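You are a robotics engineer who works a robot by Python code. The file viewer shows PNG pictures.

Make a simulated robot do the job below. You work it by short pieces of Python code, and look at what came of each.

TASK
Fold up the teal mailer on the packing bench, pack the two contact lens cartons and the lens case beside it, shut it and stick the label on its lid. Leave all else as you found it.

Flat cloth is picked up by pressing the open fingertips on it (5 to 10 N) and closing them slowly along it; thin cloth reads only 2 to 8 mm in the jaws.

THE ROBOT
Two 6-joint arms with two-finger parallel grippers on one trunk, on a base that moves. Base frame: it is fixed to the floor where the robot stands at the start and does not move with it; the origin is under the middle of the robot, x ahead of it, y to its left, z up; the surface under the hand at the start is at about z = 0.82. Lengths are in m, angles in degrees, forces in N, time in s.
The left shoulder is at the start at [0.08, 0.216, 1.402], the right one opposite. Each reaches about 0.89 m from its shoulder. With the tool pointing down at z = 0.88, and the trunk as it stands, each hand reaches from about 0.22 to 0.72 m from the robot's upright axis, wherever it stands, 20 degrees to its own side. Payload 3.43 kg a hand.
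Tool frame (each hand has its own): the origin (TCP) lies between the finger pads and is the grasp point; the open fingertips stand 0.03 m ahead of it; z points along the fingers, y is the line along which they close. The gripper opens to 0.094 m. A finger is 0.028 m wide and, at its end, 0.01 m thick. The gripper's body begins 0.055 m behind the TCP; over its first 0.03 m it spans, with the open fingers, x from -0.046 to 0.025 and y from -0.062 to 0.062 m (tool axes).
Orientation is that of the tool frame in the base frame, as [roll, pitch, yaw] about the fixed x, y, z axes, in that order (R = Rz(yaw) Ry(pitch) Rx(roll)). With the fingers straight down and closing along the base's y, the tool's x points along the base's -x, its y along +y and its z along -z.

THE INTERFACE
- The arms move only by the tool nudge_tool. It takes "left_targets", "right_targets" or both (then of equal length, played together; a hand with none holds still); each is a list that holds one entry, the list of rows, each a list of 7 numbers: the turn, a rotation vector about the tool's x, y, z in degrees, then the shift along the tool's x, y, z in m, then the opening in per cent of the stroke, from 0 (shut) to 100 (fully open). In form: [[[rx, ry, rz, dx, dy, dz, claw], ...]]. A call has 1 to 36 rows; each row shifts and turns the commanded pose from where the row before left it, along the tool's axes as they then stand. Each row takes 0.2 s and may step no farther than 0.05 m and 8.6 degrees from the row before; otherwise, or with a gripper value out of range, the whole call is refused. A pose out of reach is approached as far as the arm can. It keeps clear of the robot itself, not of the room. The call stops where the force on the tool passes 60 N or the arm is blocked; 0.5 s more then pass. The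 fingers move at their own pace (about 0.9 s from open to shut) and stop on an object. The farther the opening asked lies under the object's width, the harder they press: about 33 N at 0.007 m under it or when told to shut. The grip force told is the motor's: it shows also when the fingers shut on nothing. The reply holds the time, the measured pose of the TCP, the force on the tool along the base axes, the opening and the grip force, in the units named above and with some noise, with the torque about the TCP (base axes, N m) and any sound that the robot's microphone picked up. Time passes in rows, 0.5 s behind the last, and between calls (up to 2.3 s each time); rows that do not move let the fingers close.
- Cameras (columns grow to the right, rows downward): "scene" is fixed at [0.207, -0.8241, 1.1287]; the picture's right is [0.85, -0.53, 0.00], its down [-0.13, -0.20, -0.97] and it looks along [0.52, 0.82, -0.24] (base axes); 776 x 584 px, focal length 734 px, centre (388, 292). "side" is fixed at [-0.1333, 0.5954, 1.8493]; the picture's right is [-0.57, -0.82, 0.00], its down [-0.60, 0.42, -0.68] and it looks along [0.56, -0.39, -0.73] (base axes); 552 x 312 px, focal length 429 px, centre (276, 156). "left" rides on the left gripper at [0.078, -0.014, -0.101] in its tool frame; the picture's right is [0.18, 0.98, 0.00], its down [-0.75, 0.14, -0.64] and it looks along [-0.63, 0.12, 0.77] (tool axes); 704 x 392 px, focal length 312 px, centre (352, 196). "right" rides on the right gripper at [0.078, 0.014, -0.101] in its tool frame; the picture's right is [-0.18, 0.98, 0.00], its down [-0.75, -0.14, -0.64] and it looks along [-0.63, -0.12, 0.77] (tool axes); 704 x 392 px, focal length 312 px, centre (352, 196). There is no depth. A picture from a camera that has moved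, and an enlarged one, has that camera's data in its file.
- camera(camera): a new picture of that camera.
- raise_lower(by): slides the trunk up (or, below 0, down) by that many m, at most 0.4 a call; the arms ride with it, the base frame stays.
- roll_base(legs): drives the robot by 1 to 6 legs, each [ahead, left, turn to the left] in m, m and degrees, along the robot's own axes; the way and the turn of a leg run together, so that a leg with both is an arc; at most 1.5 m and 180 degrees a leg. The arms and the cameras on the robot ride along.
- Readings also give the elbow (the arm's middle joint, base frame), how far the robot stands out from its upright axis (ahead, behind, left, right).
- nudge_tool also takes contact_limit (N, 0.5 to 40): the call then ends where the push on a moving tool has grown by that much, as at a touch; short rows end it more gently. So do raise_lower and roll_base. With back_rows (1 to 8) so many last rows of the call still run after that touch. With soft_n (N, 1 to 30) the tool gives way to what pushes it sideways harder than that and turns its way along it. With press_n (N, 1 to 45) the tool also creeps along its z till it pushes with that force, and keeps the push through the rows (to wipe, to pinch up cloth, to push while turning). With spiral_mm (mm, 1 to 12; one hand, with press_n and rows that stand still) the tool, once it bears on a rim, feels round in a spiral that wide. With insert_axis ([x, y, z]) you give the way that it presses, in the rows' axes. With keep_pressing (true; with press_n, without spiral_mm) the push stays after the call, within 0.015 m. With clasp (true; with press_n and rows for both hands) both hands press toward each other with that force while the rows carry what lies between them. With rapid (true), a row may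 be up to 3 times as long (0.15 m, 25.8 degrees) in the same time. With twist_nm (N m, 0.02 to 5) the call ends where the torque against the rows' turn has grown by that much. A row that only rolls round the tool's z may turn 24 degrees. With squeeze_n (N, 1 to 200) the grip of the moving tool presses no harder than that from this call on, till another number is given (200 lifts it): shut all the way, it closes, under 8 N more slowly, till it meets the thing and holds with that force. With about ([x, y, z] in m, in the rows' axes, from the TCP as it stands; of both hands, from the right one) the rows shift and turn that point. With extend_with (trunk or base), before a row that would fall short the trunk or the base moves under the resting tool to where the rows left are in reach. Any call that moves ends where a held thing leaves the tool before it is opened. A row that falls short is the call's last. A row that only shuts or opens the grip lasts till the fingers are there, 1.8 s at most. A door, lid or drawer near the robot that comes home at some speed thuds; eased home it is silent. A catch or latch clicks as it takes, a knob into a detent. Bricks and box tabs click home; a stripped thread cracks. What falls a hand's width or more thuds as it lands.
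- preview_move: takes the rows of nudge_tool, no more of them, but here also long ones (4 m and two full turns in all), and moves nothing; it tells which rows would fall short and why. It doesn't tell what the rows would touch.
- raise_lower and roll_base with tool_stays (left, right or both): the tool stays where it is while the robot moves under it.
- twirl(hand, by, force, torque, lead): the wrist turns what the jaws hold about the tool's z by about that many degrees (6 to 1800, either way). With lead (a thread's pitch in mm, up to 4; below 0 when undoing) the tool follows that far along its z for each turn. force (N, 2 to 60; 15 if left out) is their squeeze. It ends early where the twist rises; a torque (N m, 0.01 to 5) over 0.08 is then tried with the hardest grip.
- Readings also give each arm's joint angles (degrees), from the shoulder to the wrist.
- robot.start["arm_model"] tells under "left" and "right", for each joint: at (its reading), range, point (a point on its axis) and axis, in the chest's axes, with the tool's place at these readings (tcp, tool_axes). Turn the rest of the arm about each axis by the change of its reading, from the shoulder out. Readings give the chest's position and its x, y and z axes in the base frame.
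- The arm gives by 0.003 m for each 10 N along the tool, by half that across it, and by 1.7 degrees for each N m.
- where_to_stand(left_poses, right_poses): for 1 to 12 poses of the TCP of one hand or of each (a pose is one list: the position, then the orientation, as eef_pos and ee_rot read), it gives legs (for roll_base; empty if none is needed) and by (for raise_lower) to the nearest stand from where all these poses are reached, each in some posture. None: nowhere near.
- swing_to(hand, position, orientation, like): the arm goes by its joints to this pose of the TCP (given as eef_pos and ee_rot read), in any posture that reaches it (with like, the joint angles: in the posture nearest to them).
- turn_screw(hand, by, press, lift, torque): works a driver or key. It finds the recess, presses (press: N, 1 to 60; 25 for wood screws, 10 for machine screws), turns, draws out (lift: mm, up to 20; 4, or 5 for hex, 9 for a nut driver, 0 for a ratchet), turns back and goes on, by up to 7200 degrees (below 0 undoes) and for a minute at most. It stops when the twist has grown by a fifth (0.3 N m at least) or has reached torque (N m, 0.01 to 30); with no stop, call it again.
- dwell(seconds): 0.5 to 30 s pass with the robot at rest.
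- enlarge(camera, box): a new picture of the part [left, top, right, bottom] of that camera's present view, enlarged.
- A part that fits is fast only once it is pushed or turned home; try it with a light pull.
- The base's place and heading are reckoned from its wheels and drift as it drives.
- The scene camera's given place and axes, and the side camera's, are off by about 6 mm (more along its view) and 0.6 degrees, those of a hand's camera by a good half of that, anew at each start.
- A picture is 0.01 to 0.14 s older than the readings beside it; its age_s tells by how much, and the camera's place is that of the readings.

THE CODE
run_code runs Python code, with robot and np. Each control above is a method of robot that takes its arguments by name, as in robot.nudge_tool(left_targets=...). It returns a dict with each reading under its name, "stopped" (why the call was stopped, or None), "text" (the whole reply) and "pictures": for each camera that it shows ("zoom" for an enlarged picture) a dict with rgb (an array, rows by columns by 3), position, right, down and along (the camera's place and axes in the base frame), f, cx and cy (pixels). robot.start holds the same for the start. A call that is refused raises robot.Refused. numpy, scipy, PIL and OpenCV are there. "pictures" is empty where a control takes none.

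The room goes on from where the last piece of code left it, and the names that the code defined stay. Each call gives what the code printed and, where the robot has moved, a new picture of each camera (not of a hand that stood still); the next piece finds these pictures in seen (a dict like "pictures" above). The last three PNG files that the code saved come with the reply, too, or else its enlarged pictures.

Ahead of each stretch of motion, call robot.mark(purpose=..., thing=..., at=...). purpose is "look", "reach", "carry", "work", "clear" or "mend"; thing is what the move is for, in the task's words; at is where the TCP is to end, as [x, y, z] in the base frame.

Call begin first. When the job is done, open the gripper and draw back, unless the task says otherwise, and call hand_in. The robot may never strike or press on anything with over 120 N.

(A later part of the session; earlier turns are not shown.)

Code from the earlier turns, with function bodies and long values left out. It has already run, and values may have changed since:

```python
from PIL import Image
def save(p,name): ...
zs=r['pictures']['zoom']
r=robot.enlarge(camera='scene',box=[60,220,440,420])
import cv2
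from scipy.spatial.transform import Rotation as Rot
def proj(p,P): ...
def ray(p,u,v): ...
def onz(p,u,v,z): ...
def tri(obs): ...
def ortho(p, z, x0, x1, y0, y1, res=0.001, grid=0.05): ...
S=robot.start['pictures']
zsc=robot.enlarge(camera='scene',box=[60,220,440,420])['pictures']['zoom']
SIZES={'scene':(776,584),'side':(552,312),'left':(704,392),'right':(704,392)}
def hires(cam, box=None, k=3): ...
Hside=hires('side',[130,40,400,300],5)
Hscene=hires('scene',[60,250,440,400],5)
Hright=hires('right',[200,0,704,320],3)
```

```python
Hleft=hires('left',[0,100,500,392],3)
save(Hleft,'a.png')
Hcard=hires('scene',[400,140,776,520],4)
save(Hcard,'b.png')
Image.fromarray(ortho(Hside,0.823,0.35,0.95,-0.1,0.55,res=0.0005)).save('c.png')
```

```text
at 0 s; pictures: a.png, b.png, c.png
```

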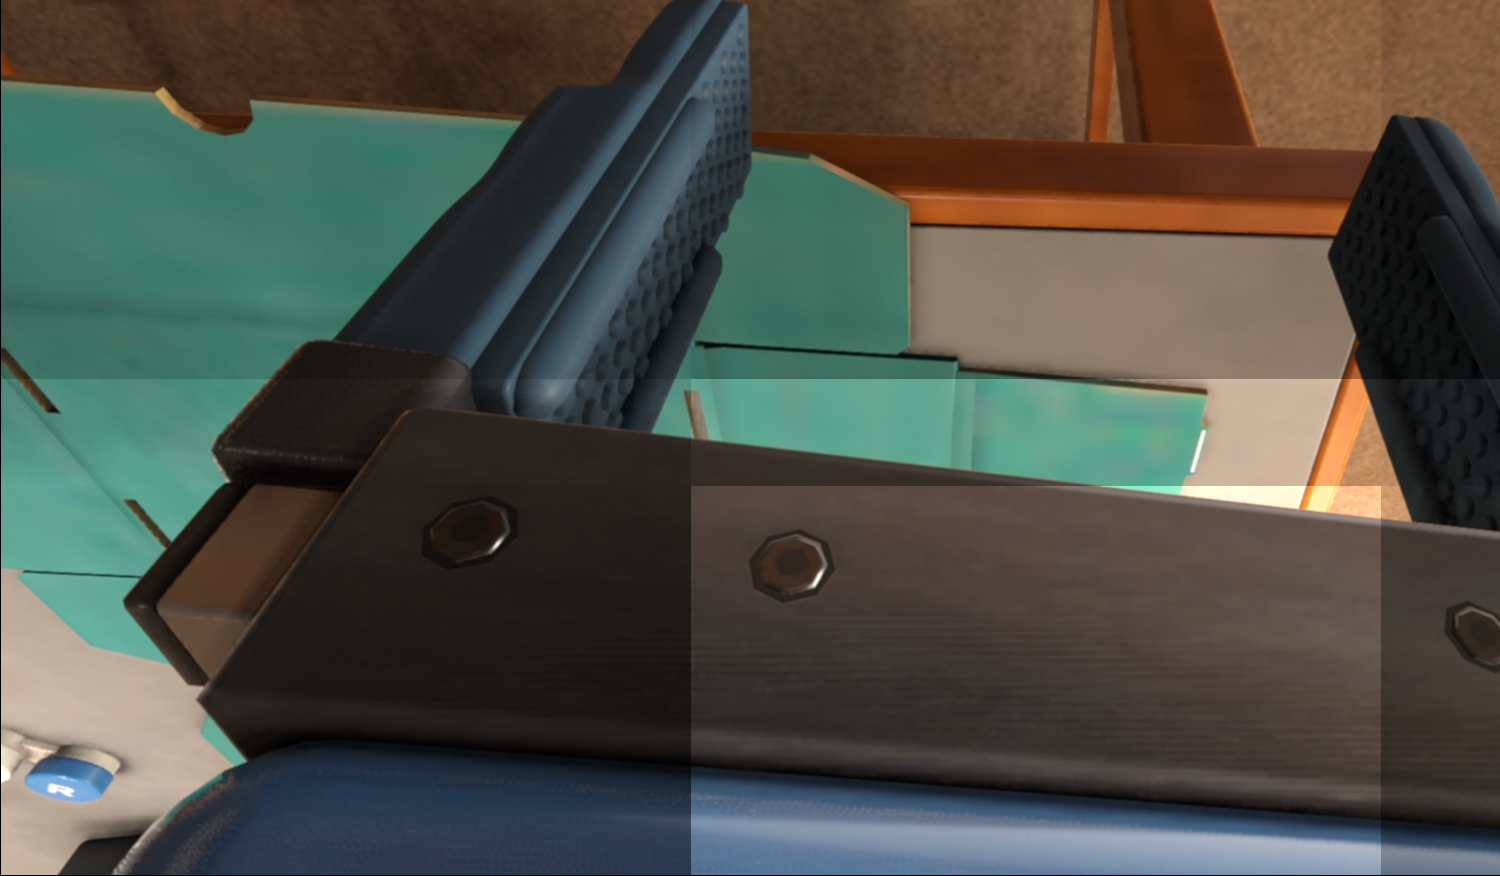

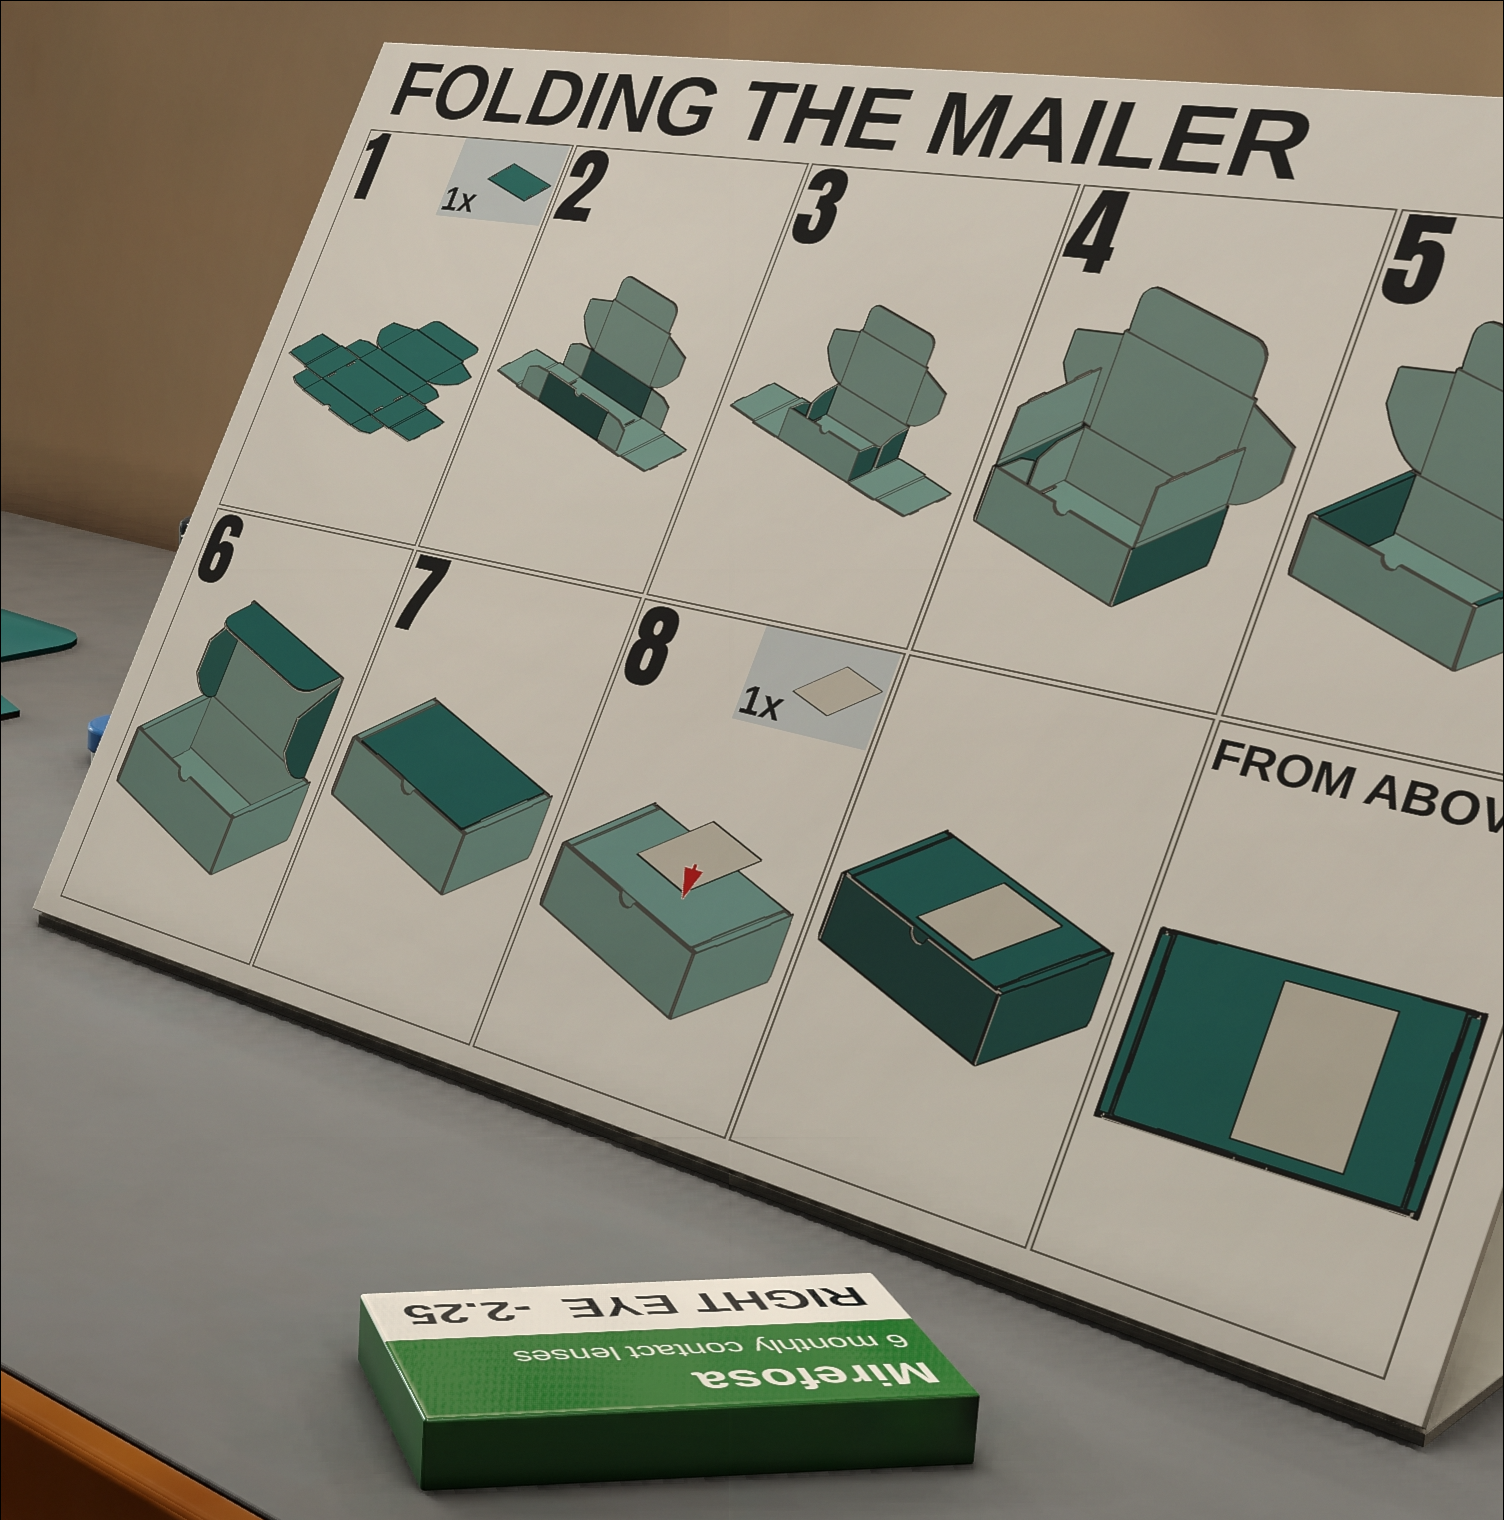

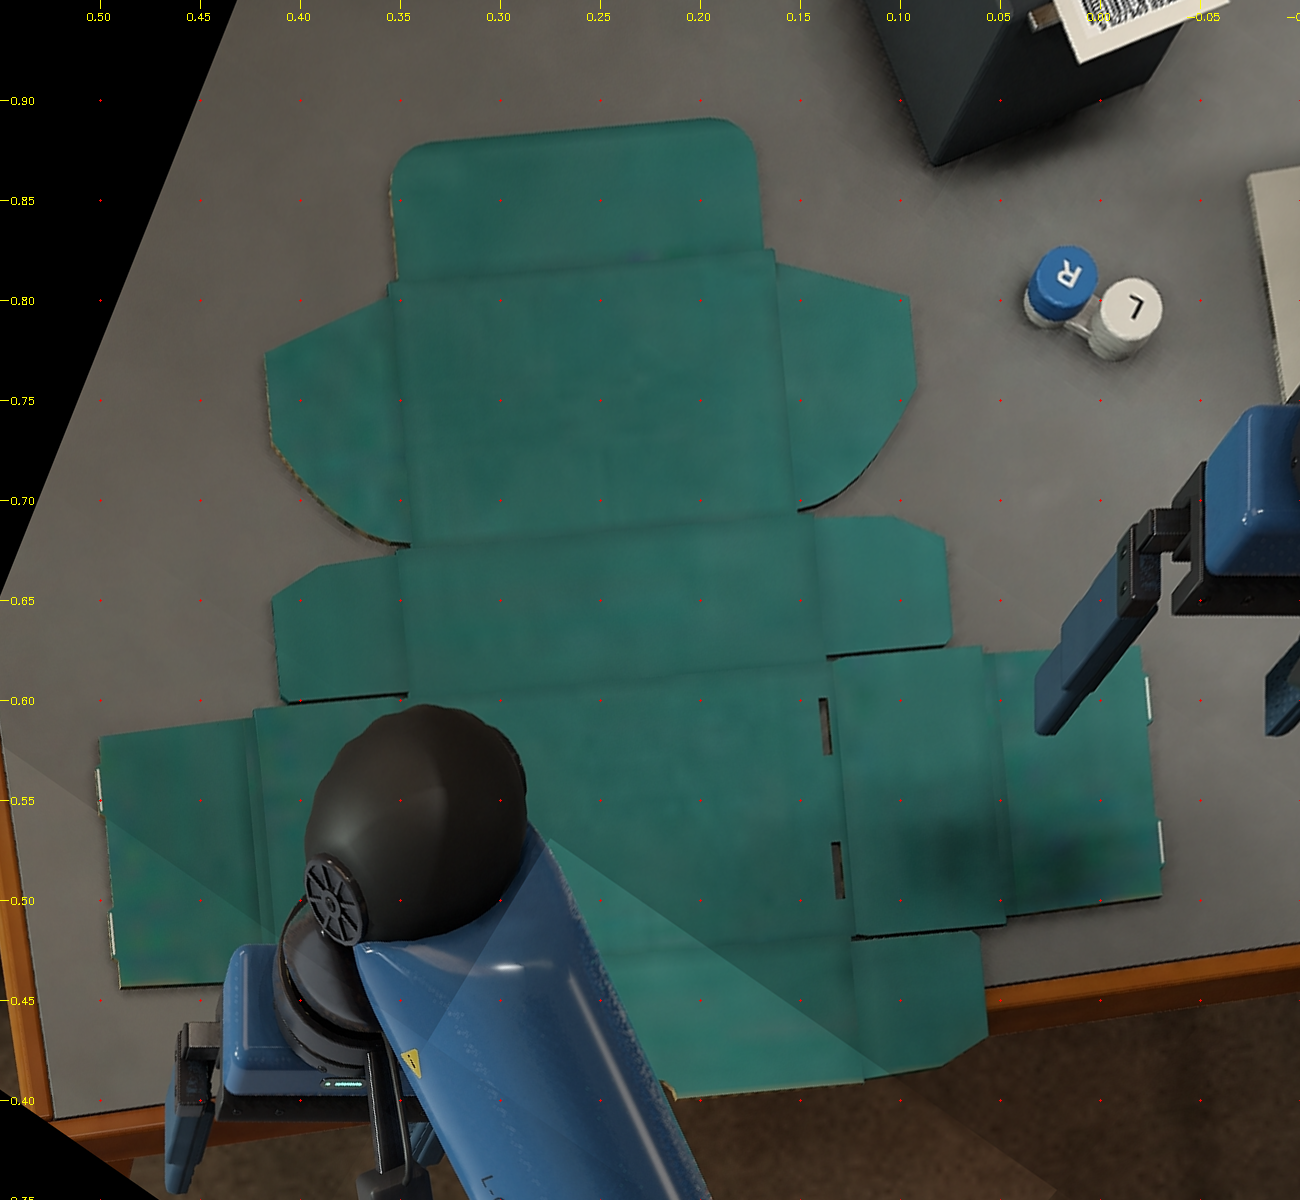

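```python
from scipy.optimize import least_squares
obs={
'RFo':{'sc':(970,631),'si':(970,676),'r':(177,165)},
'RBo':{'sc':(1406,534),'si':(838,565),'r':(358,578)},
'RFw':{'sc':(800,554),'si':(886,744),'r':(503,26)},
'RBw':{'sc':(1271,458),'si':(745,614),'r':(612,543)},
'Rs1fi':{'sc':(735,458),'si':(761,794),'r':(925,6)},
'Rs1bo':{'sc':(836,445),'si':(738,761),'r':(898,154)},
'Rs1bi':{'sc':(832,441),'si':(731,765),'r':(919,150),'l':(60,411)},
'Rs2fi':{'sc':(974,414),'si':(685,721),'r':(913,328),'l':(136,500)},
'Rs2bo':{'sc':(1068,401),'si':(664,691)},
'LFo':{'sc':(276,216),'si':(254,1159),'l':(1206,393)},
'LBo':{'sc':(623,170),'si':(135,1001)},
'LFw':{'sc':(329,266),'l':(957,360)},
'LBw':{'sc':(727,208),'si':(251,915)},
'FWr':{'sc':(408,529),'si':(873,886)},
'FWl':{'sc':(172,352)},
'Nr':{'sc':(292,443),'l':(156,93)},
'Nl':{'sc':(268,425),'l':(251,100)},
'FTr1':{'sc':(567,580),'si':(931,812)},
'FTr2':{'sc':(480,565),'si':(919,845)},
'FTl1':{'sc':(177,296),'l':(910,207)},
'FTl2':{'sc':(149,320),'l':(810,155)},
'DR1':{'sc':(1725,340),'si':(553,482)},
'DR2':{'sc':(1612,362),'si':(590,513)},
'DL1':{'sc':(1192,153),'si':(132,716)},
'DL2':{'si':(167,762)},
'LidR':{'sc':(1673,283),'si':(452,502)},
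'LidL':{'si':(198,638),'sc':(1352,175)},
'BTr1':{'sc':(1408,410),'si':(671,576),'r':(683,661),'l':(91,645)},
'BTr2':{'sc':(1397,379),'si':(637,577),'r':(760,675)},
'Ls1fi':{'sc':(477,307),'l':(684,391)},
}
cams={'sc':Hscene,'si':Hside,'r':Hright,'l':Hleft}
def adj(p,d):
    q=dict(p); R=Rot.from_rotvec(d[3:]).as_matrix()
    q['position']=np.asarray(p['position'])+d[:3]
    for k in('right','down','along'): q[k]=R@np.asarray(p[k])
    return q
names=list(obs); ck=list(cams)
def pose_of(r,h): return np.array(r[h+'_eef_pos'],float),Rot.from_euler('xyz',r[h+'_ee_rot'],degrees=True).as_matrix()
pR,RR=pose_of(robot.start,'right'); pL,RL=pose_of(robot.start,'left')
def resid(x):
    D={k:x[6*i:6*i+6] for i,k in enumerate(ck)}; z=x[24]; P=x[25:].reshape(-1,2)
    C={k:adj(cams[k],D[k]) for k in ck}; out=[]
    for i,n in enumerate(names):
        for k,uv in obs[n].items(): out+=list((proj(C[k],[*P[i],z])[0]-uv)/2.0)
    for k in ck:
        s=1 if k in('sc','si') else 0.55
        out+=list(D[k][:3]/(0.004*s))+list(D[k][3:]/(np.radians(0.4)*s))
    return np.array(out)
P0=[]
for n in names:
    k,uv=list(obs[n].items())[0]; P0+=list(onz(cams[k],*uv,0.823)[:2])
sol=least_squares(resid,np.r_[np.zeros(24),0.823,P0],loss='soft_l1')
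x=sol.x; print('z',x[24],'cost',sol.cost)
for i,k in enumerate(ck): print(k,np.round(x[6*i:6*i+3]*1000,1),np.round(np.degrees(x[6*i+3:6*i+6]),2))
PT={n:x[25:].reshape(-1,2)[i] for i,n in enumerate(names)}
CD={k:x[6*i:6*i+6] for i,k in enumerate(ck)}
c0=(PT['RFo']+PT['RBo']+PT['LFo']+PT['LBo'])/4
vv=(PT['LFo']+PT['LBo']-PT['RFo']-PT['RBo']); vv/=np.linalg.norm(vv); uu=np.array([vv[1],-vv[0]])
print(c0,np.degrees(np.arctan2(uu[1],uu[0])))
for n in names:
    d=PT[n]-c0; print(n,np.round(PT[n],4),round(d@uu*1000,1),round(d@vv*1000,1),{k:tuple(np.round(proj(adj(cams[k],CD[k]),[*PT[n],x[24]])[0]-uv,1)) for k,uv in obs[n].items()} )
def overlay(p,pts,name=None,col=(255,0,0),rad=2):
    im=np.asarray(p['rgb']).astype(np.uint8).copy()
    for u,v in proj(p,pts): cv2.circle(im,(int(round(u-0.5)),int(round(v-0.5))),rad,col,-1)
    if name: Image.fromarray(im).save(name)
    return im
def tips(p,R,w):
    return np.array([p+R@np.array([sx*0.014,sy*(w/2+t),0.03]) for sx in(-1,1) for sy in(-1,1) for t in(0,0.01)])
tp=np.r_[tips(pR,RR,0.094),tips(pL,RL,0.094)]
z1=robot.enlarge(camera='scene',box=[200,215,310,300])['pictures']['zoom']
overlay(adj(z1,CD['sc']),tp,'a.png')
overlay(adj(Hside,CD['si']),tp,'b.png')
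overlay(adj(Hright,CD['r']),tp,'c.png')
```

```text
z 0.8276155565488471 cost 26.382808357385372
sc [-4.4  4.6  2.7] [ 0.13 -0.35  0.35]
si [-3.2  0.9  3.3] [-0.15 -0.07  0.22]
r [-0.1 -0.2 -0.2] [-0.1   0.08  0.43]
l [ 3.  -1.2 -1.5] [ 0.05  0.13 -0.16]
[0.54165068 0.23559743] 5.311285358678592
RFo [ 0.5035 -0.0302] -62.6 -261.1 {'sc': (np.float64(-3.7), np.float64(1.2)), 'si': (np.float64(0.5), np.float64(-1.4)), 'r': (np.float64(0.3), np.float64(2.1))}
RBo [ 0.6282 -0.0192] 62.6 -261.7 {'sc': (np.float64(-0.8), np.float64(-0.4)), 'si': (np.float64(0.6), np.float64(-1.3)), 'r': (np.float64(-0.0), np.float64(0.8))}
RFw [0.4891 0.0468] -69.8 -183.1 {'sc': (np.float64(-0.5), np.float64(-1.1)), 'si': (np.float64(1.4), np.float64(-0.8)), 'r': (np.float64(0.1), np.float64(0.3))}
RBw [0.6279 0.0589] 69.5 -183.9 {'sc': (np.float64(-0.5), np.float64(-1.4)), 'si': (np.float64(-3.1), np.float64(-0.6)), 'r': (np.float64(-1.4), np.float64(-0.3))}
Rs1fi [0.5008 0.1327] -50.2 -98.7 {'sc': (np.float64(0.6), np.float64(1.1)), 'si': (np.float64(0.7), np.float64(-0.2)), 'r': (np.float64(0.5), np.float64(-0.2))}
Rs1bo [0.5293 0.1305] -22.0 -103.5 {'sc': (np.float64(1.7), np.float64(0.3)), 'si': (np.float64(-0.4), np.float64(0.5)), 'r': (np.float64(0.1), np.float64(-1.0))}
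Rs1bi [0.5293 0.135 ] -21.7 -99.0 {'sc': (np.float64(0.1), np.float64(0.3)), 'si': (np.float64(0.6), np.float64(-0.2)), 'r': (np.float64(-0.3), np.float64(-0.8)), 'l': (np.float64(0.5), np.float64(1.7))}
Rs2fi [0.5732 0.1393] 22.5 -98.8 {'sc': (np.float64(0.4), np.float64(0.2)), 'si': (np.float64(0.5), np.float64(0.7)), 'r': (np.float64(0.3), np.float64(0.4)), 'l': (np.float64(-0.0), np.float64(-0.8))}
Rs2bo [0.6012 0.1371] 50.2 -103.6 {'sc': (np.float64(0.2), np.float64(0.8)), 'si': (np.float64(-0.4), np.float64(0.6))}
LFo [0.4549 0.4901] -62.9 261.4 {'sc': (np.float64(0.9), np.float64(0.9)), 'si': (np.float64(-0.4), np.float64(0.6)), 'l': (np.float64(0.0), np.float64(-0.8))}
LBo [0.58   0.5016] 62.9 261.3 {'sc': (np.float64(-0.4), np.float64(-0.2)), 'si': (np.float64(-0.1), np.float64(-0.7))}
LFw [0.4549 0.4121] -70.0 183.7 {'sc': (np.float64(-0.2), np.float64(-1.6)), 'l': (np.float64(-0.3), np.float64(-0.0))}
LBw [0.5942 0.4238] 69.7 182.5 {'sc': (np.float64(0.5), np.float64(-0.7)), 'si': (np.float64(0.5), np.float64(1.2))}
FWr [0.409 0.118] -142.9 -104.8 {'sc': (np.float64(0.2), np.float64(-0.7)), 'si': (np.float64(0.7), np.float64(0.5))}
FWl [0.3897 0.3262] -142.9 104.3 {'sc': (np.float64(0.0), np.float64(-0.0))}
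Nr [0.4004 0.2124] -142.8 -10.0 {'sc': (np.float64(0.5), np.float64(-1.6)), 'l': (np.float64(-0.1), np.float64(-0.6))}
Nl [0.3984 0.2341] -142.7 11.8 {'sc': (np.float64(0.2), np.float64(-1.9)), 'l': (np.float64(-0.2), np.float64(-0.3))}
FTr1 [0.4328 0.057 ] -125.0 -167.8 {'sc': (np.float64(-0.2), np.float64(-0.5)), 'si': (np.float64(0.3), np.float64(-0.5))}
FTr2 [0.4172 0.0786] -138.5 -144.8 {'sc': (np.float64(0.2), np.float64(0.7)), 'si': (np.float64(-0.3), np.float64(0.8))}
FTl1 [0.4029 0.3936] -123.5 170.2 {'sc': (np.float64(-2.7), np.float64(1.4)), 'l': (np.float64(-0.3), np.float64(4.9))}
FTl2 [0.3902 0.3673] -138.6 145.2 {'sc': (np.float64(-1.0), np.float64(1.2)), 'l': (np.float64(-0.1), np.float64(1.2))}
DR1 [0.8018 0.0957] 246.1 -163.4 {'sc': (np.float64(-0.2), np.float64(-0.6)), 'si': (np.float64(0.4), np.float64(-0.6))}
DR2 [0.7591 0.0924] 203.3 -162.7 {'sc': (np.float64(0.5), np.float64(-0.7)), 'si': (np.float64(0.5), np.float64(2.8))}
DL1 [0.772  0.4192] 246.3 161.5 {'sc': (np.float64(-0.4), np.float64(0.6)), 'si': (np.float64(-0.3), np.float64(-1.0))}
DL2 [0.7253 0.4166] 199.6 163.3 {'si': (np.float64(0.0), np.float64(-0.0))}
LidR [0.8248 0.1623] 275.1 -99.2 {'sc': (np.float64(-0.4), np.float64(-0.0)), 'si': (np.float64(-0.0), np.float64(-1.4))}
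LidL [0.808  0.3576] 276.5 96.8 {'si': (np.float64(0.3), np.float64(-0.8)), 'sc': (np.float64(-0.3), np.float64(-1.0))}
BTr1 [0.6818 0.079 ] 125.1 -168.9 {'sc': (np.float64(0.0), np.float64(-0.1)), 'si': (np.float64(-1.0), np.float64(0.2)), 'r': (np.float64(0.0), np.float64(0.3)), 'l': (np.float64(-0.4), np.float64(-0.7))}
BTr2 [0.6922 0.1044] 137.8 -144.6 {'sc': (np.float64(1.4), np.float64(4.7)), 'si': (np.float64(-7.9), np.float64(5.6)), 'r': (np.float64(-0.3), np.float64(-1.4))}
Ls1fi [0.4826 0.3305] -50.0 99.9 {'sc': (np.float64(1.3), np.float64(1.1)), 'l': (np.float64(0.7), np.float64(-2.1))}
at 0 s; pictures: a.png, b.png, c.png
```

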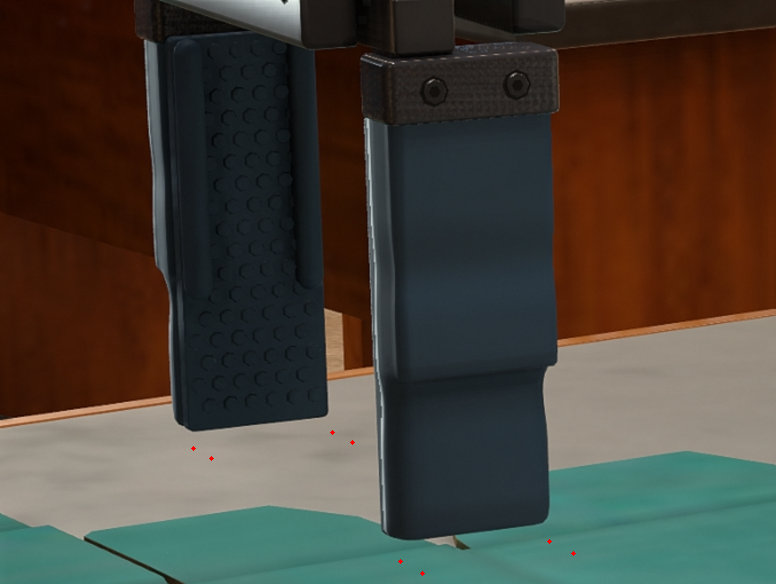

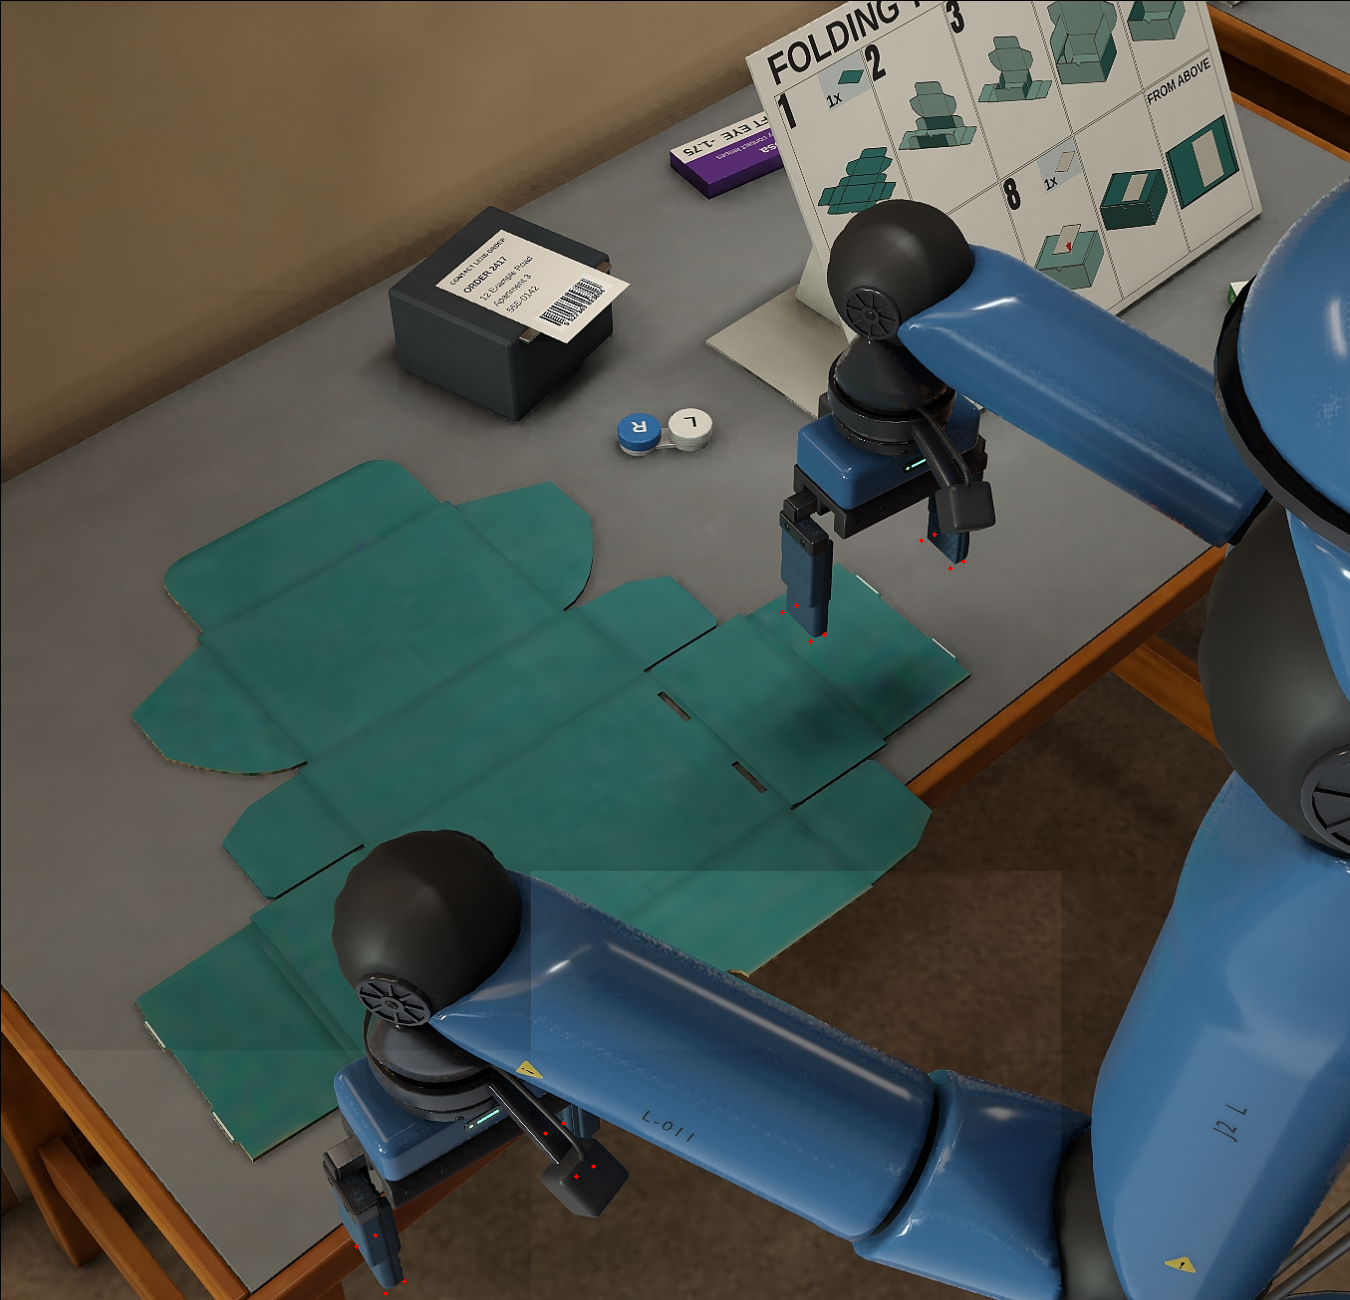

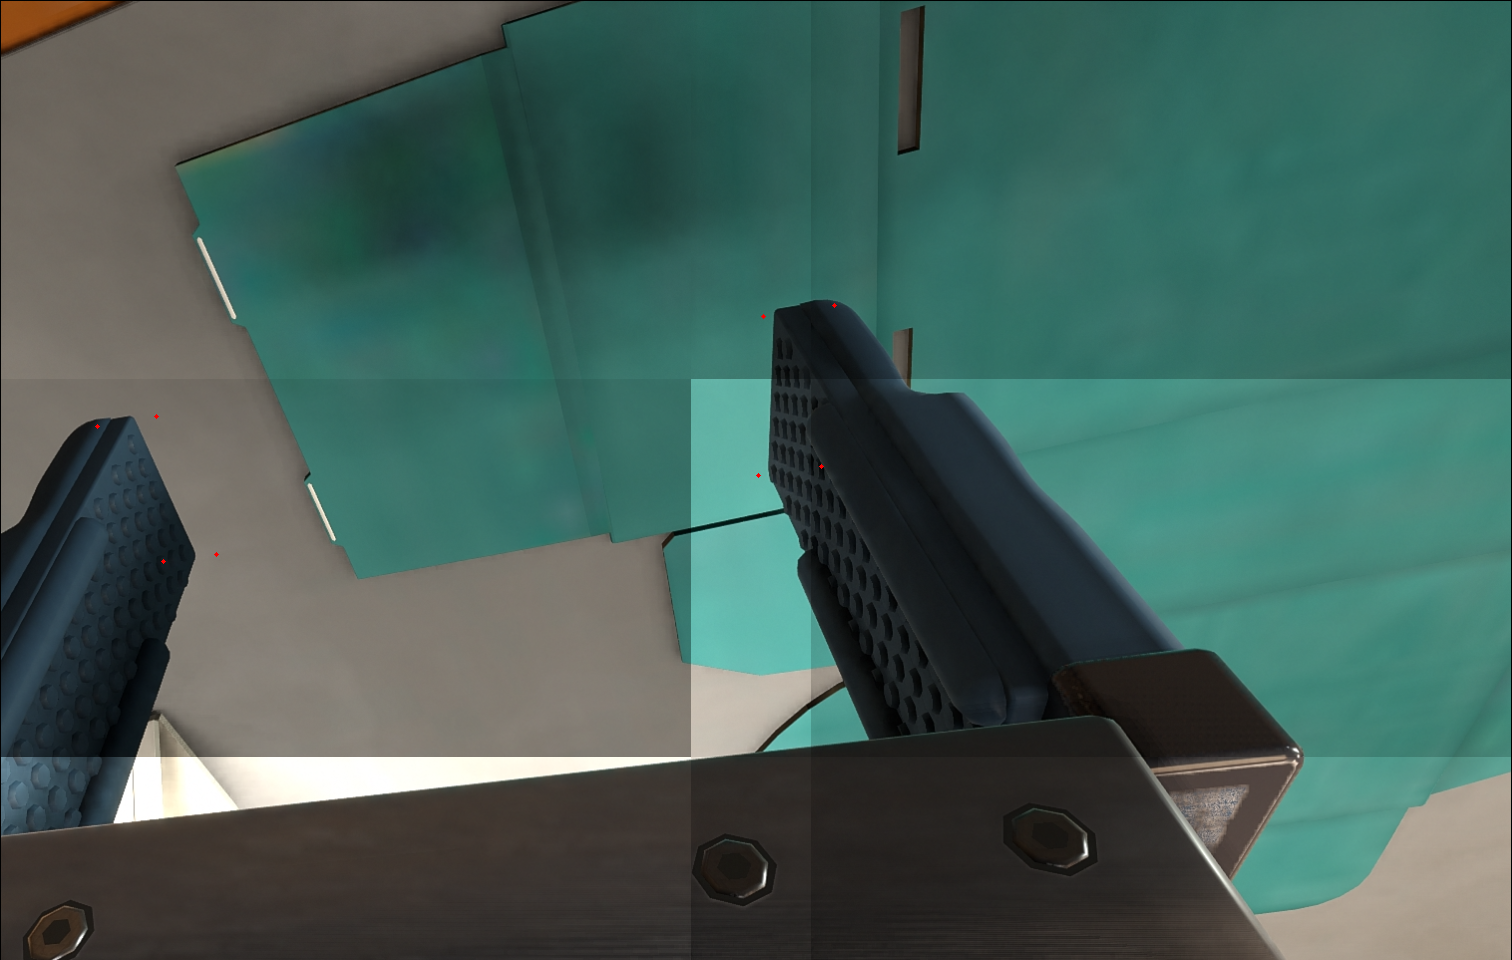

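```python
fobs=[('r',Hright,'R',1,1,(776,309)),('r',Hright,'R',-1,1,(769,478)),('r',Hright,'R',1,-1,(132,416)),('r',Hright,'R',-1,-1,(195,556)),
('sc',z1,'R',1,1,(186,431)),('sc',z1,'R',-1,1,(328,417)),
('l',Hleft,'L',1,-1,(746,3)),('l',Hleft,'L',-1,-1,(751,165)),('l',Hleft,'L',1,1,(1394,116)),('l',Hleft,'L',-1,1,(1328,256))]
def resid2(x):
    out=list(resid(x[:-3])); hw,ho,tz=x[-3:]
    D={k:x[6*i:6*i+6] for i,k in enumerate(ck)}
    for k,p,h,sx,sy,uv in fobs:
        pp,R=(pR,RR) if h=='R' else (pL,RL)
        out+=list((proj(adj(p,D[k]),pp+R@np.array([sx*hw,sy*ho,tz]))[0]-uv)/3.0)
    out+=[(hw-0.014)/0.001,(ho-0.047)/0.0015,(tz-0.03)/0.002]
    return np.array(out)
sol2=least_squares(resid2,np.r_[x,0.014,0.047,0.03],loss='soft_l1'); x2=sol2.x
print('z',x2[24],'cost',sol2.cost,x2[-3:]); print(np.round(sol2.fun[-23:],1))
for i,k in enumerate(ck): print(k,np.round(x2[6*i:6*i+3]*1000,1),np.round(np.degrees(x2[6*i+3:6*i+6]),2))
PT={n:x2[25:-3].reshape(-1,2)[i] for i,n in enumerate(names)}
CD={k:x2[6*i:6*i+6] for i,k in enumerate(ck)}
c0=(PT['RFo']+PT['RBo']+PT['LFo']+PT['LBo'])/4
vv=(PT['LFo']+PT['LBo']-PT['RFo']-PT['RBo']); vv/=np.linalg.norm(vv); uu=np.array([vv[1],-vv[0]])
print(c0,np.degrees(np.arctan2(uu[1],uu[0])))
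for n in ['RFo','RBo','LFo','RFw','FWr','DR1','LidR','BTr1']:
    d=PT[n]-c0; print(n,np.round(PT[n],4),round(d@uu*1000,1),round(d@vv*1000,1))
Hall=hires('side',None,3)
save(Hall,'a.png')
Image.fromarray(ortho(adj(Hall,CD['si']),x2[24]-0.003,0.3,1.25,-1.0,0.7,res=0.00125,grid=0.1)).save('b.png')
Image.fromarray(ortho(adj(S['scene'],CD['sc']),x2[24]-0.003,0.3,1.25,-1.0,0.7,res=0.00125,grid=0.1)).save('c.png')
```

```text
z 0.8253203639821036 cost 33.16006665748783 [0.01373978 0.04772329 0.0263825 ]
[ 0.1  0.6  0.2 -1.3  0.  -0.1  0.3  0.   1.5  0.1  0.2 -0.3  0.  -0.5
 -0.3  0.8  0.2 -0.6 -0.2 -0.  -0.3  0.5 -1.8]
sc [0.1 1.  1.9] [ 0.11 -0.35  0.45]
si [-2.9  0.9  2.8] [-0.15 -0.13  0.34]
r [ 3.3  0.7 -2.3] [-0.28 -0.03  0.47]
l [ 4.8 -1.9 -3. ] [0.15 0.08 0.08]
[0.54532101 0.23612594] 5.436830471246528
RFo [ 0.5075 -0.0302] -62.9 -261.5
RBo [ 0.6328 -0.0191] 62.9 -262.4
LFo [0.4577 0.4911] -63.1 262.1
RFw [0.493  0.0469] -70.0 -183.4
FWr [0.4125 0.118 ] -143.4 -105.0
DR1 [0.8067 0.0963] 246.9 -164.0
LidR [0.8295 0.1631] 276.0 -99.7
BTr1 [0.6864 0.0794] 125.5 -169.4
at 0 s; pictures: a.png, b.png, c.png
```

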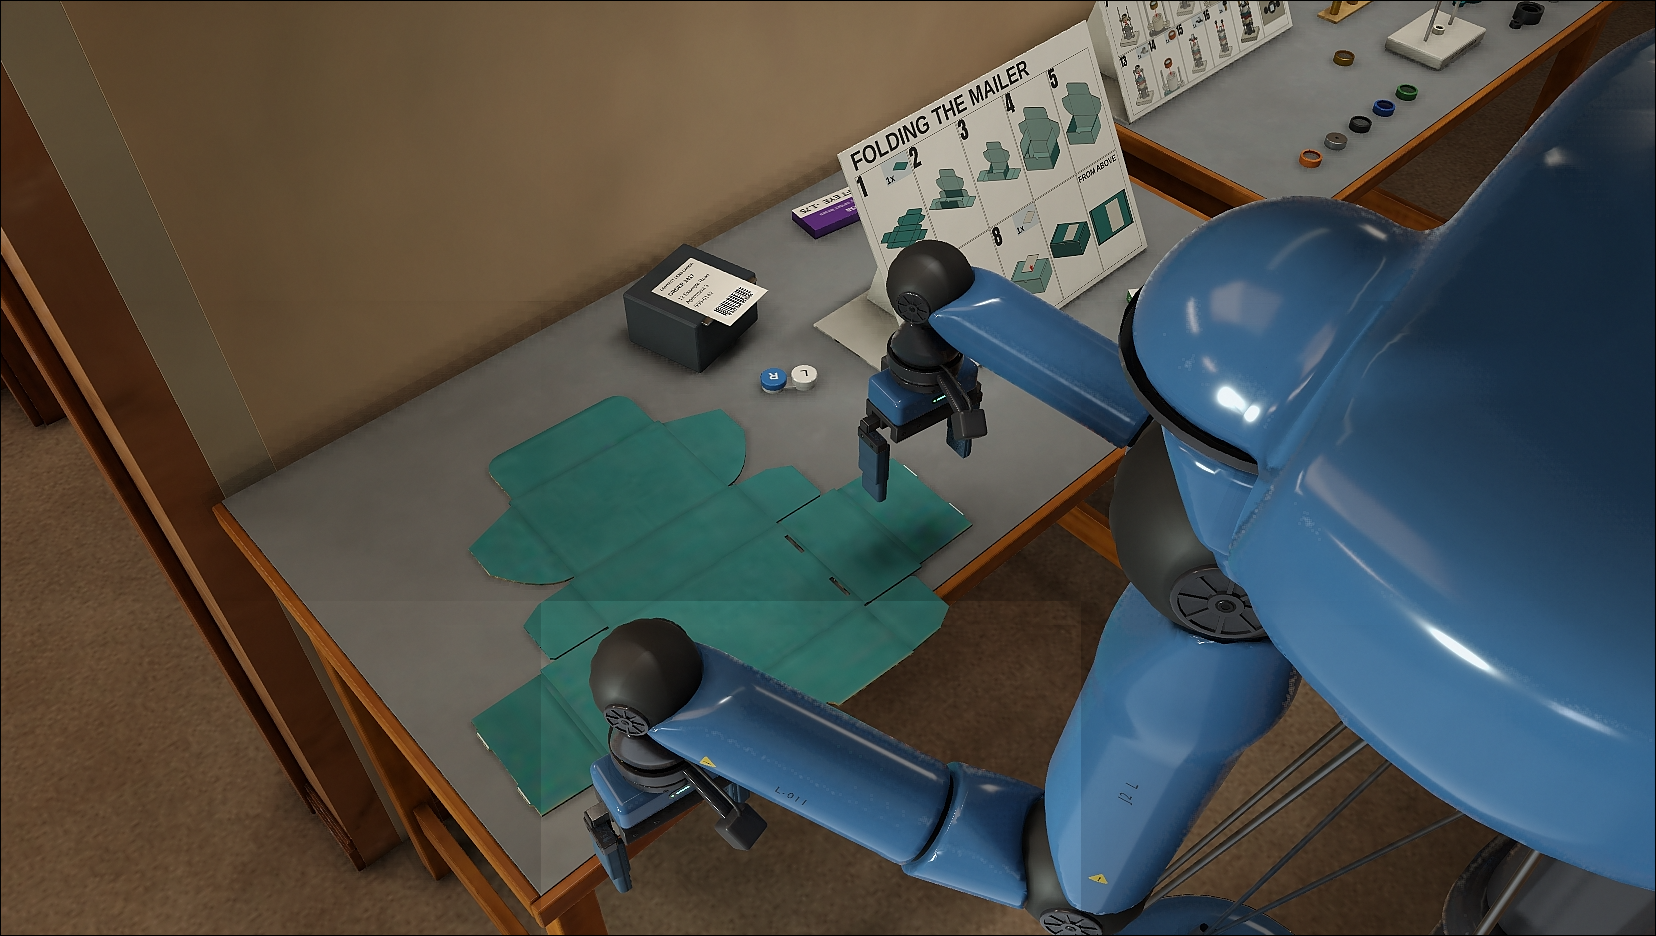

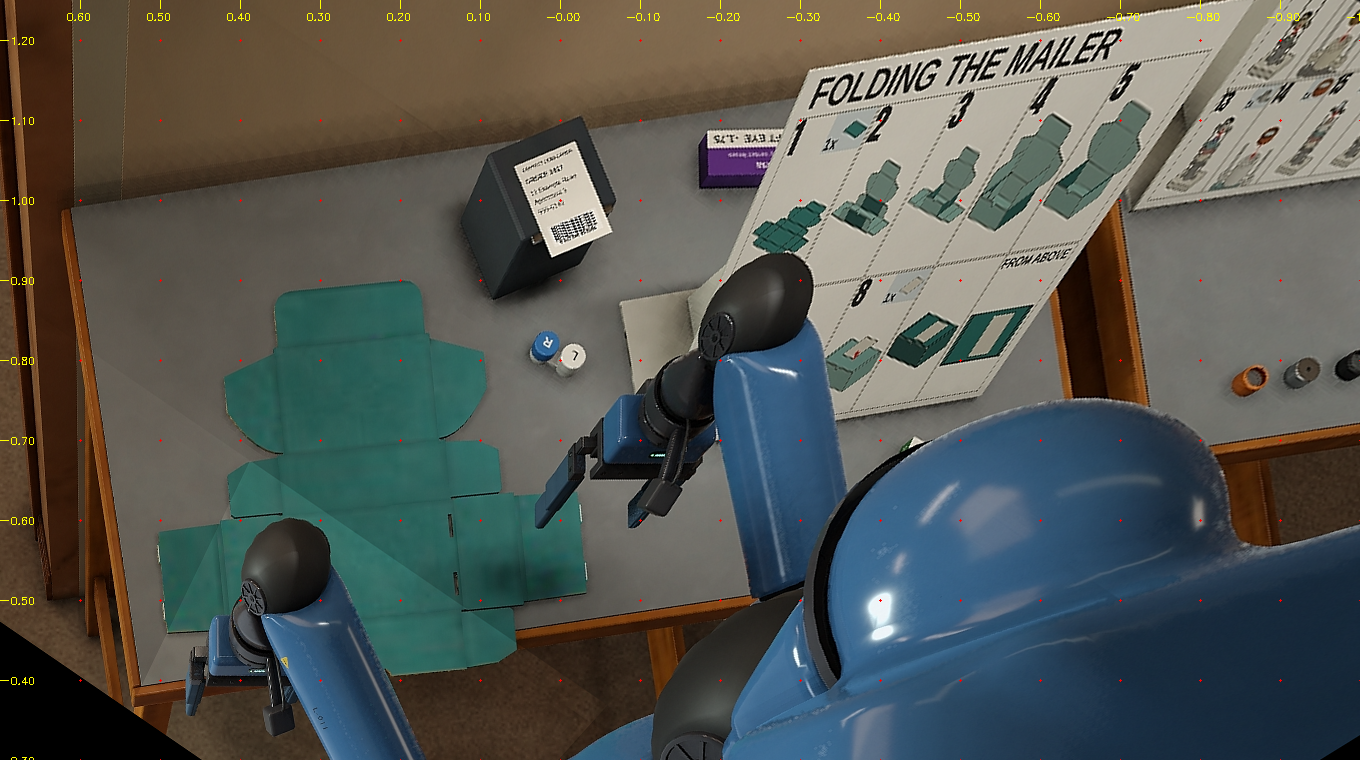

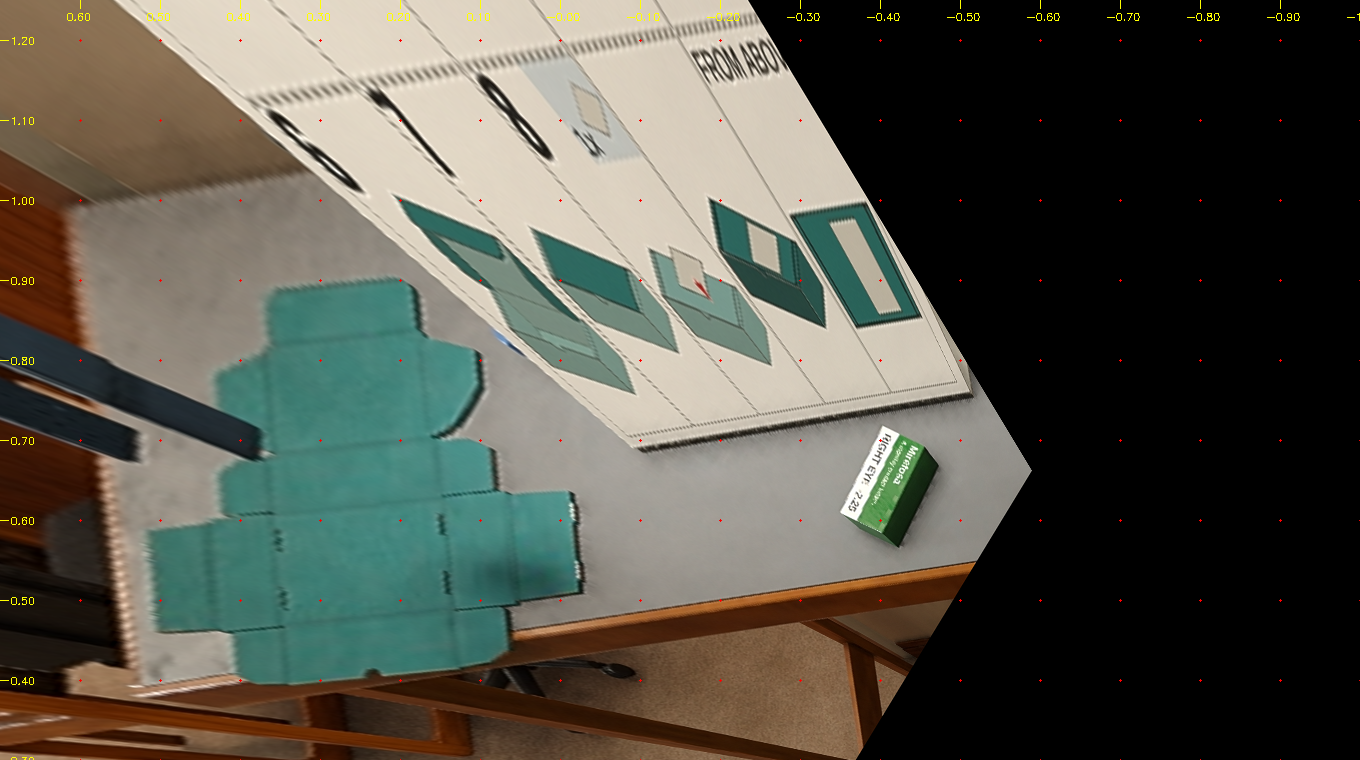

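```python
ZT=0.8245
class Frame:
    def __init__(s,c,yaw,z):
        s.o=np.array([c[0],c[1],z]); s.yaw=yaw; s.R=Rot.from_euler('z',yaw,degrees=True).as_matrix()
    def w(s,P): return s.o+np.asarray(P,float)@s.R.T
    def l(s,P): return (np.asarray(P,float)-s.o)@s.R
M=Frame(c0,5.43,x2[24])
def inframe(p,F):
    q=dict(p); q['position']=F.l(p['position'])
    for k in('right','down','along'): q[k]=np.asarray(p[k])@F.R
    return q
def enh(im):
    g=im.astype(np.float32); b=cv2.GaussianBlur(g,(0,0),12)
    return np.clip(b+3.5*(cv2.GaussianBlur(g,(0,0),1)-b),0,255).astype(np.uint8)
a=ortho(inframe(adj(Hside,CD['si']),M),0,-0.16,0.36,-0.28,0.28,res=0.0004,grid=0.02)
b=ortho(inframe(adj(Hscene,CD['sc']),M),0,-0.16,0.36,-0.28,0.28,res=0.0004,grid=0.02)
Image.fromarray(enh(a)).save('a.png'); Image.fromarray(enh(b)).save('b.png')
AM=robot.start['arm_model']
def fk(h,q):
    m=AM[h]; R=np.eye(3); t=np.zeros(3); pts=[]; axs=[]
    for i in range(7):
        p=np.array(m['point'][i]); a=np.array(m['axis'][i]); pts.append(R@p+t); axs.append(R@a)
        if np.linalg.norm(a)<0.5: continue
        Ri=Rot.from_rotvec(a/np.linalg.norm(a)*np.radians(q[i]-m['at'][i])).as_matrix()
        t=t+R@(p-Ri@p); R=R@Ri
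    return R@np.array(m['tcp'])+t, R@np.array(m['tool_axes']).T, np.array(pts), np.array(axs)
def ik(h,p,R,q0,chest):
    cp,cR=chest; pl=cR.T@(np.asarray(p)-cp); Rl=cR.T@R; q=np.array(q0,float); rg=np.array(AM[h]['range'])
    for it in range(60):
        P,Q,pts,axs=fk(h,q); e=np.r_[pl-P,0.2*Rot.from_matrix(Rl@Q.T).as_rotvec()]
        if np.linalg.norm(e)<1e-5: break
        J=np.array([np.r_[np.cross(axs[i],P-pts[i]),0.2*axs[i]] for i in range(7)]).T
        dq=J.T@np.linalg.solve(J@J.T+1e-5*np.eye(6),e); dq*=min(1,0.3/np.abs(dq).max())
        q=np.clip(q+np.degrees(dq),rg[:,0],rg[:,1])
    P,Q,pts,axs=fk(h,q)
    return q,np.linalg.norm(e),pts@cR.T+cp
def chest_of(r): return np.array(r['chest position'],float),np.array(r['chest axes'],float).T
def chest_at(x,y,hd,z=1.401): return np.array([x,y,z]),Rot.from_euler('z',hd,degrees=True).as_matrix()
print(ik('right',pR,RR,robot.start['right_joint angles'],chest_of(robot.start)))
```

```text
(array([-2.85232803e+01,  2.73547515e+01,  0.00000000e+00,  8.00426469e+01,
        5.28756191e-02, -1.07490242e+02,  2.85393209e+01]), np.float64(5.063004707716288e-06), array([[ 0.08052042, -0.21428979,  1.50320564],
       [ 0.08050004, -0.21429997,  1.40130564],
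       [ 0.12443217, -0.19035379,  1.3047771 ],
       [ 0.2557266 , -0.11907109,  1.09639056],
       [ 0.35063364, -0.06742458,  1.09144658],
       [ 0.53171467,  0.03091829,  1.15610046],
       [ 0.53157158,  0.03091126,  1.08610061]]))
at 0 s; pictures: a.png, b.png
```

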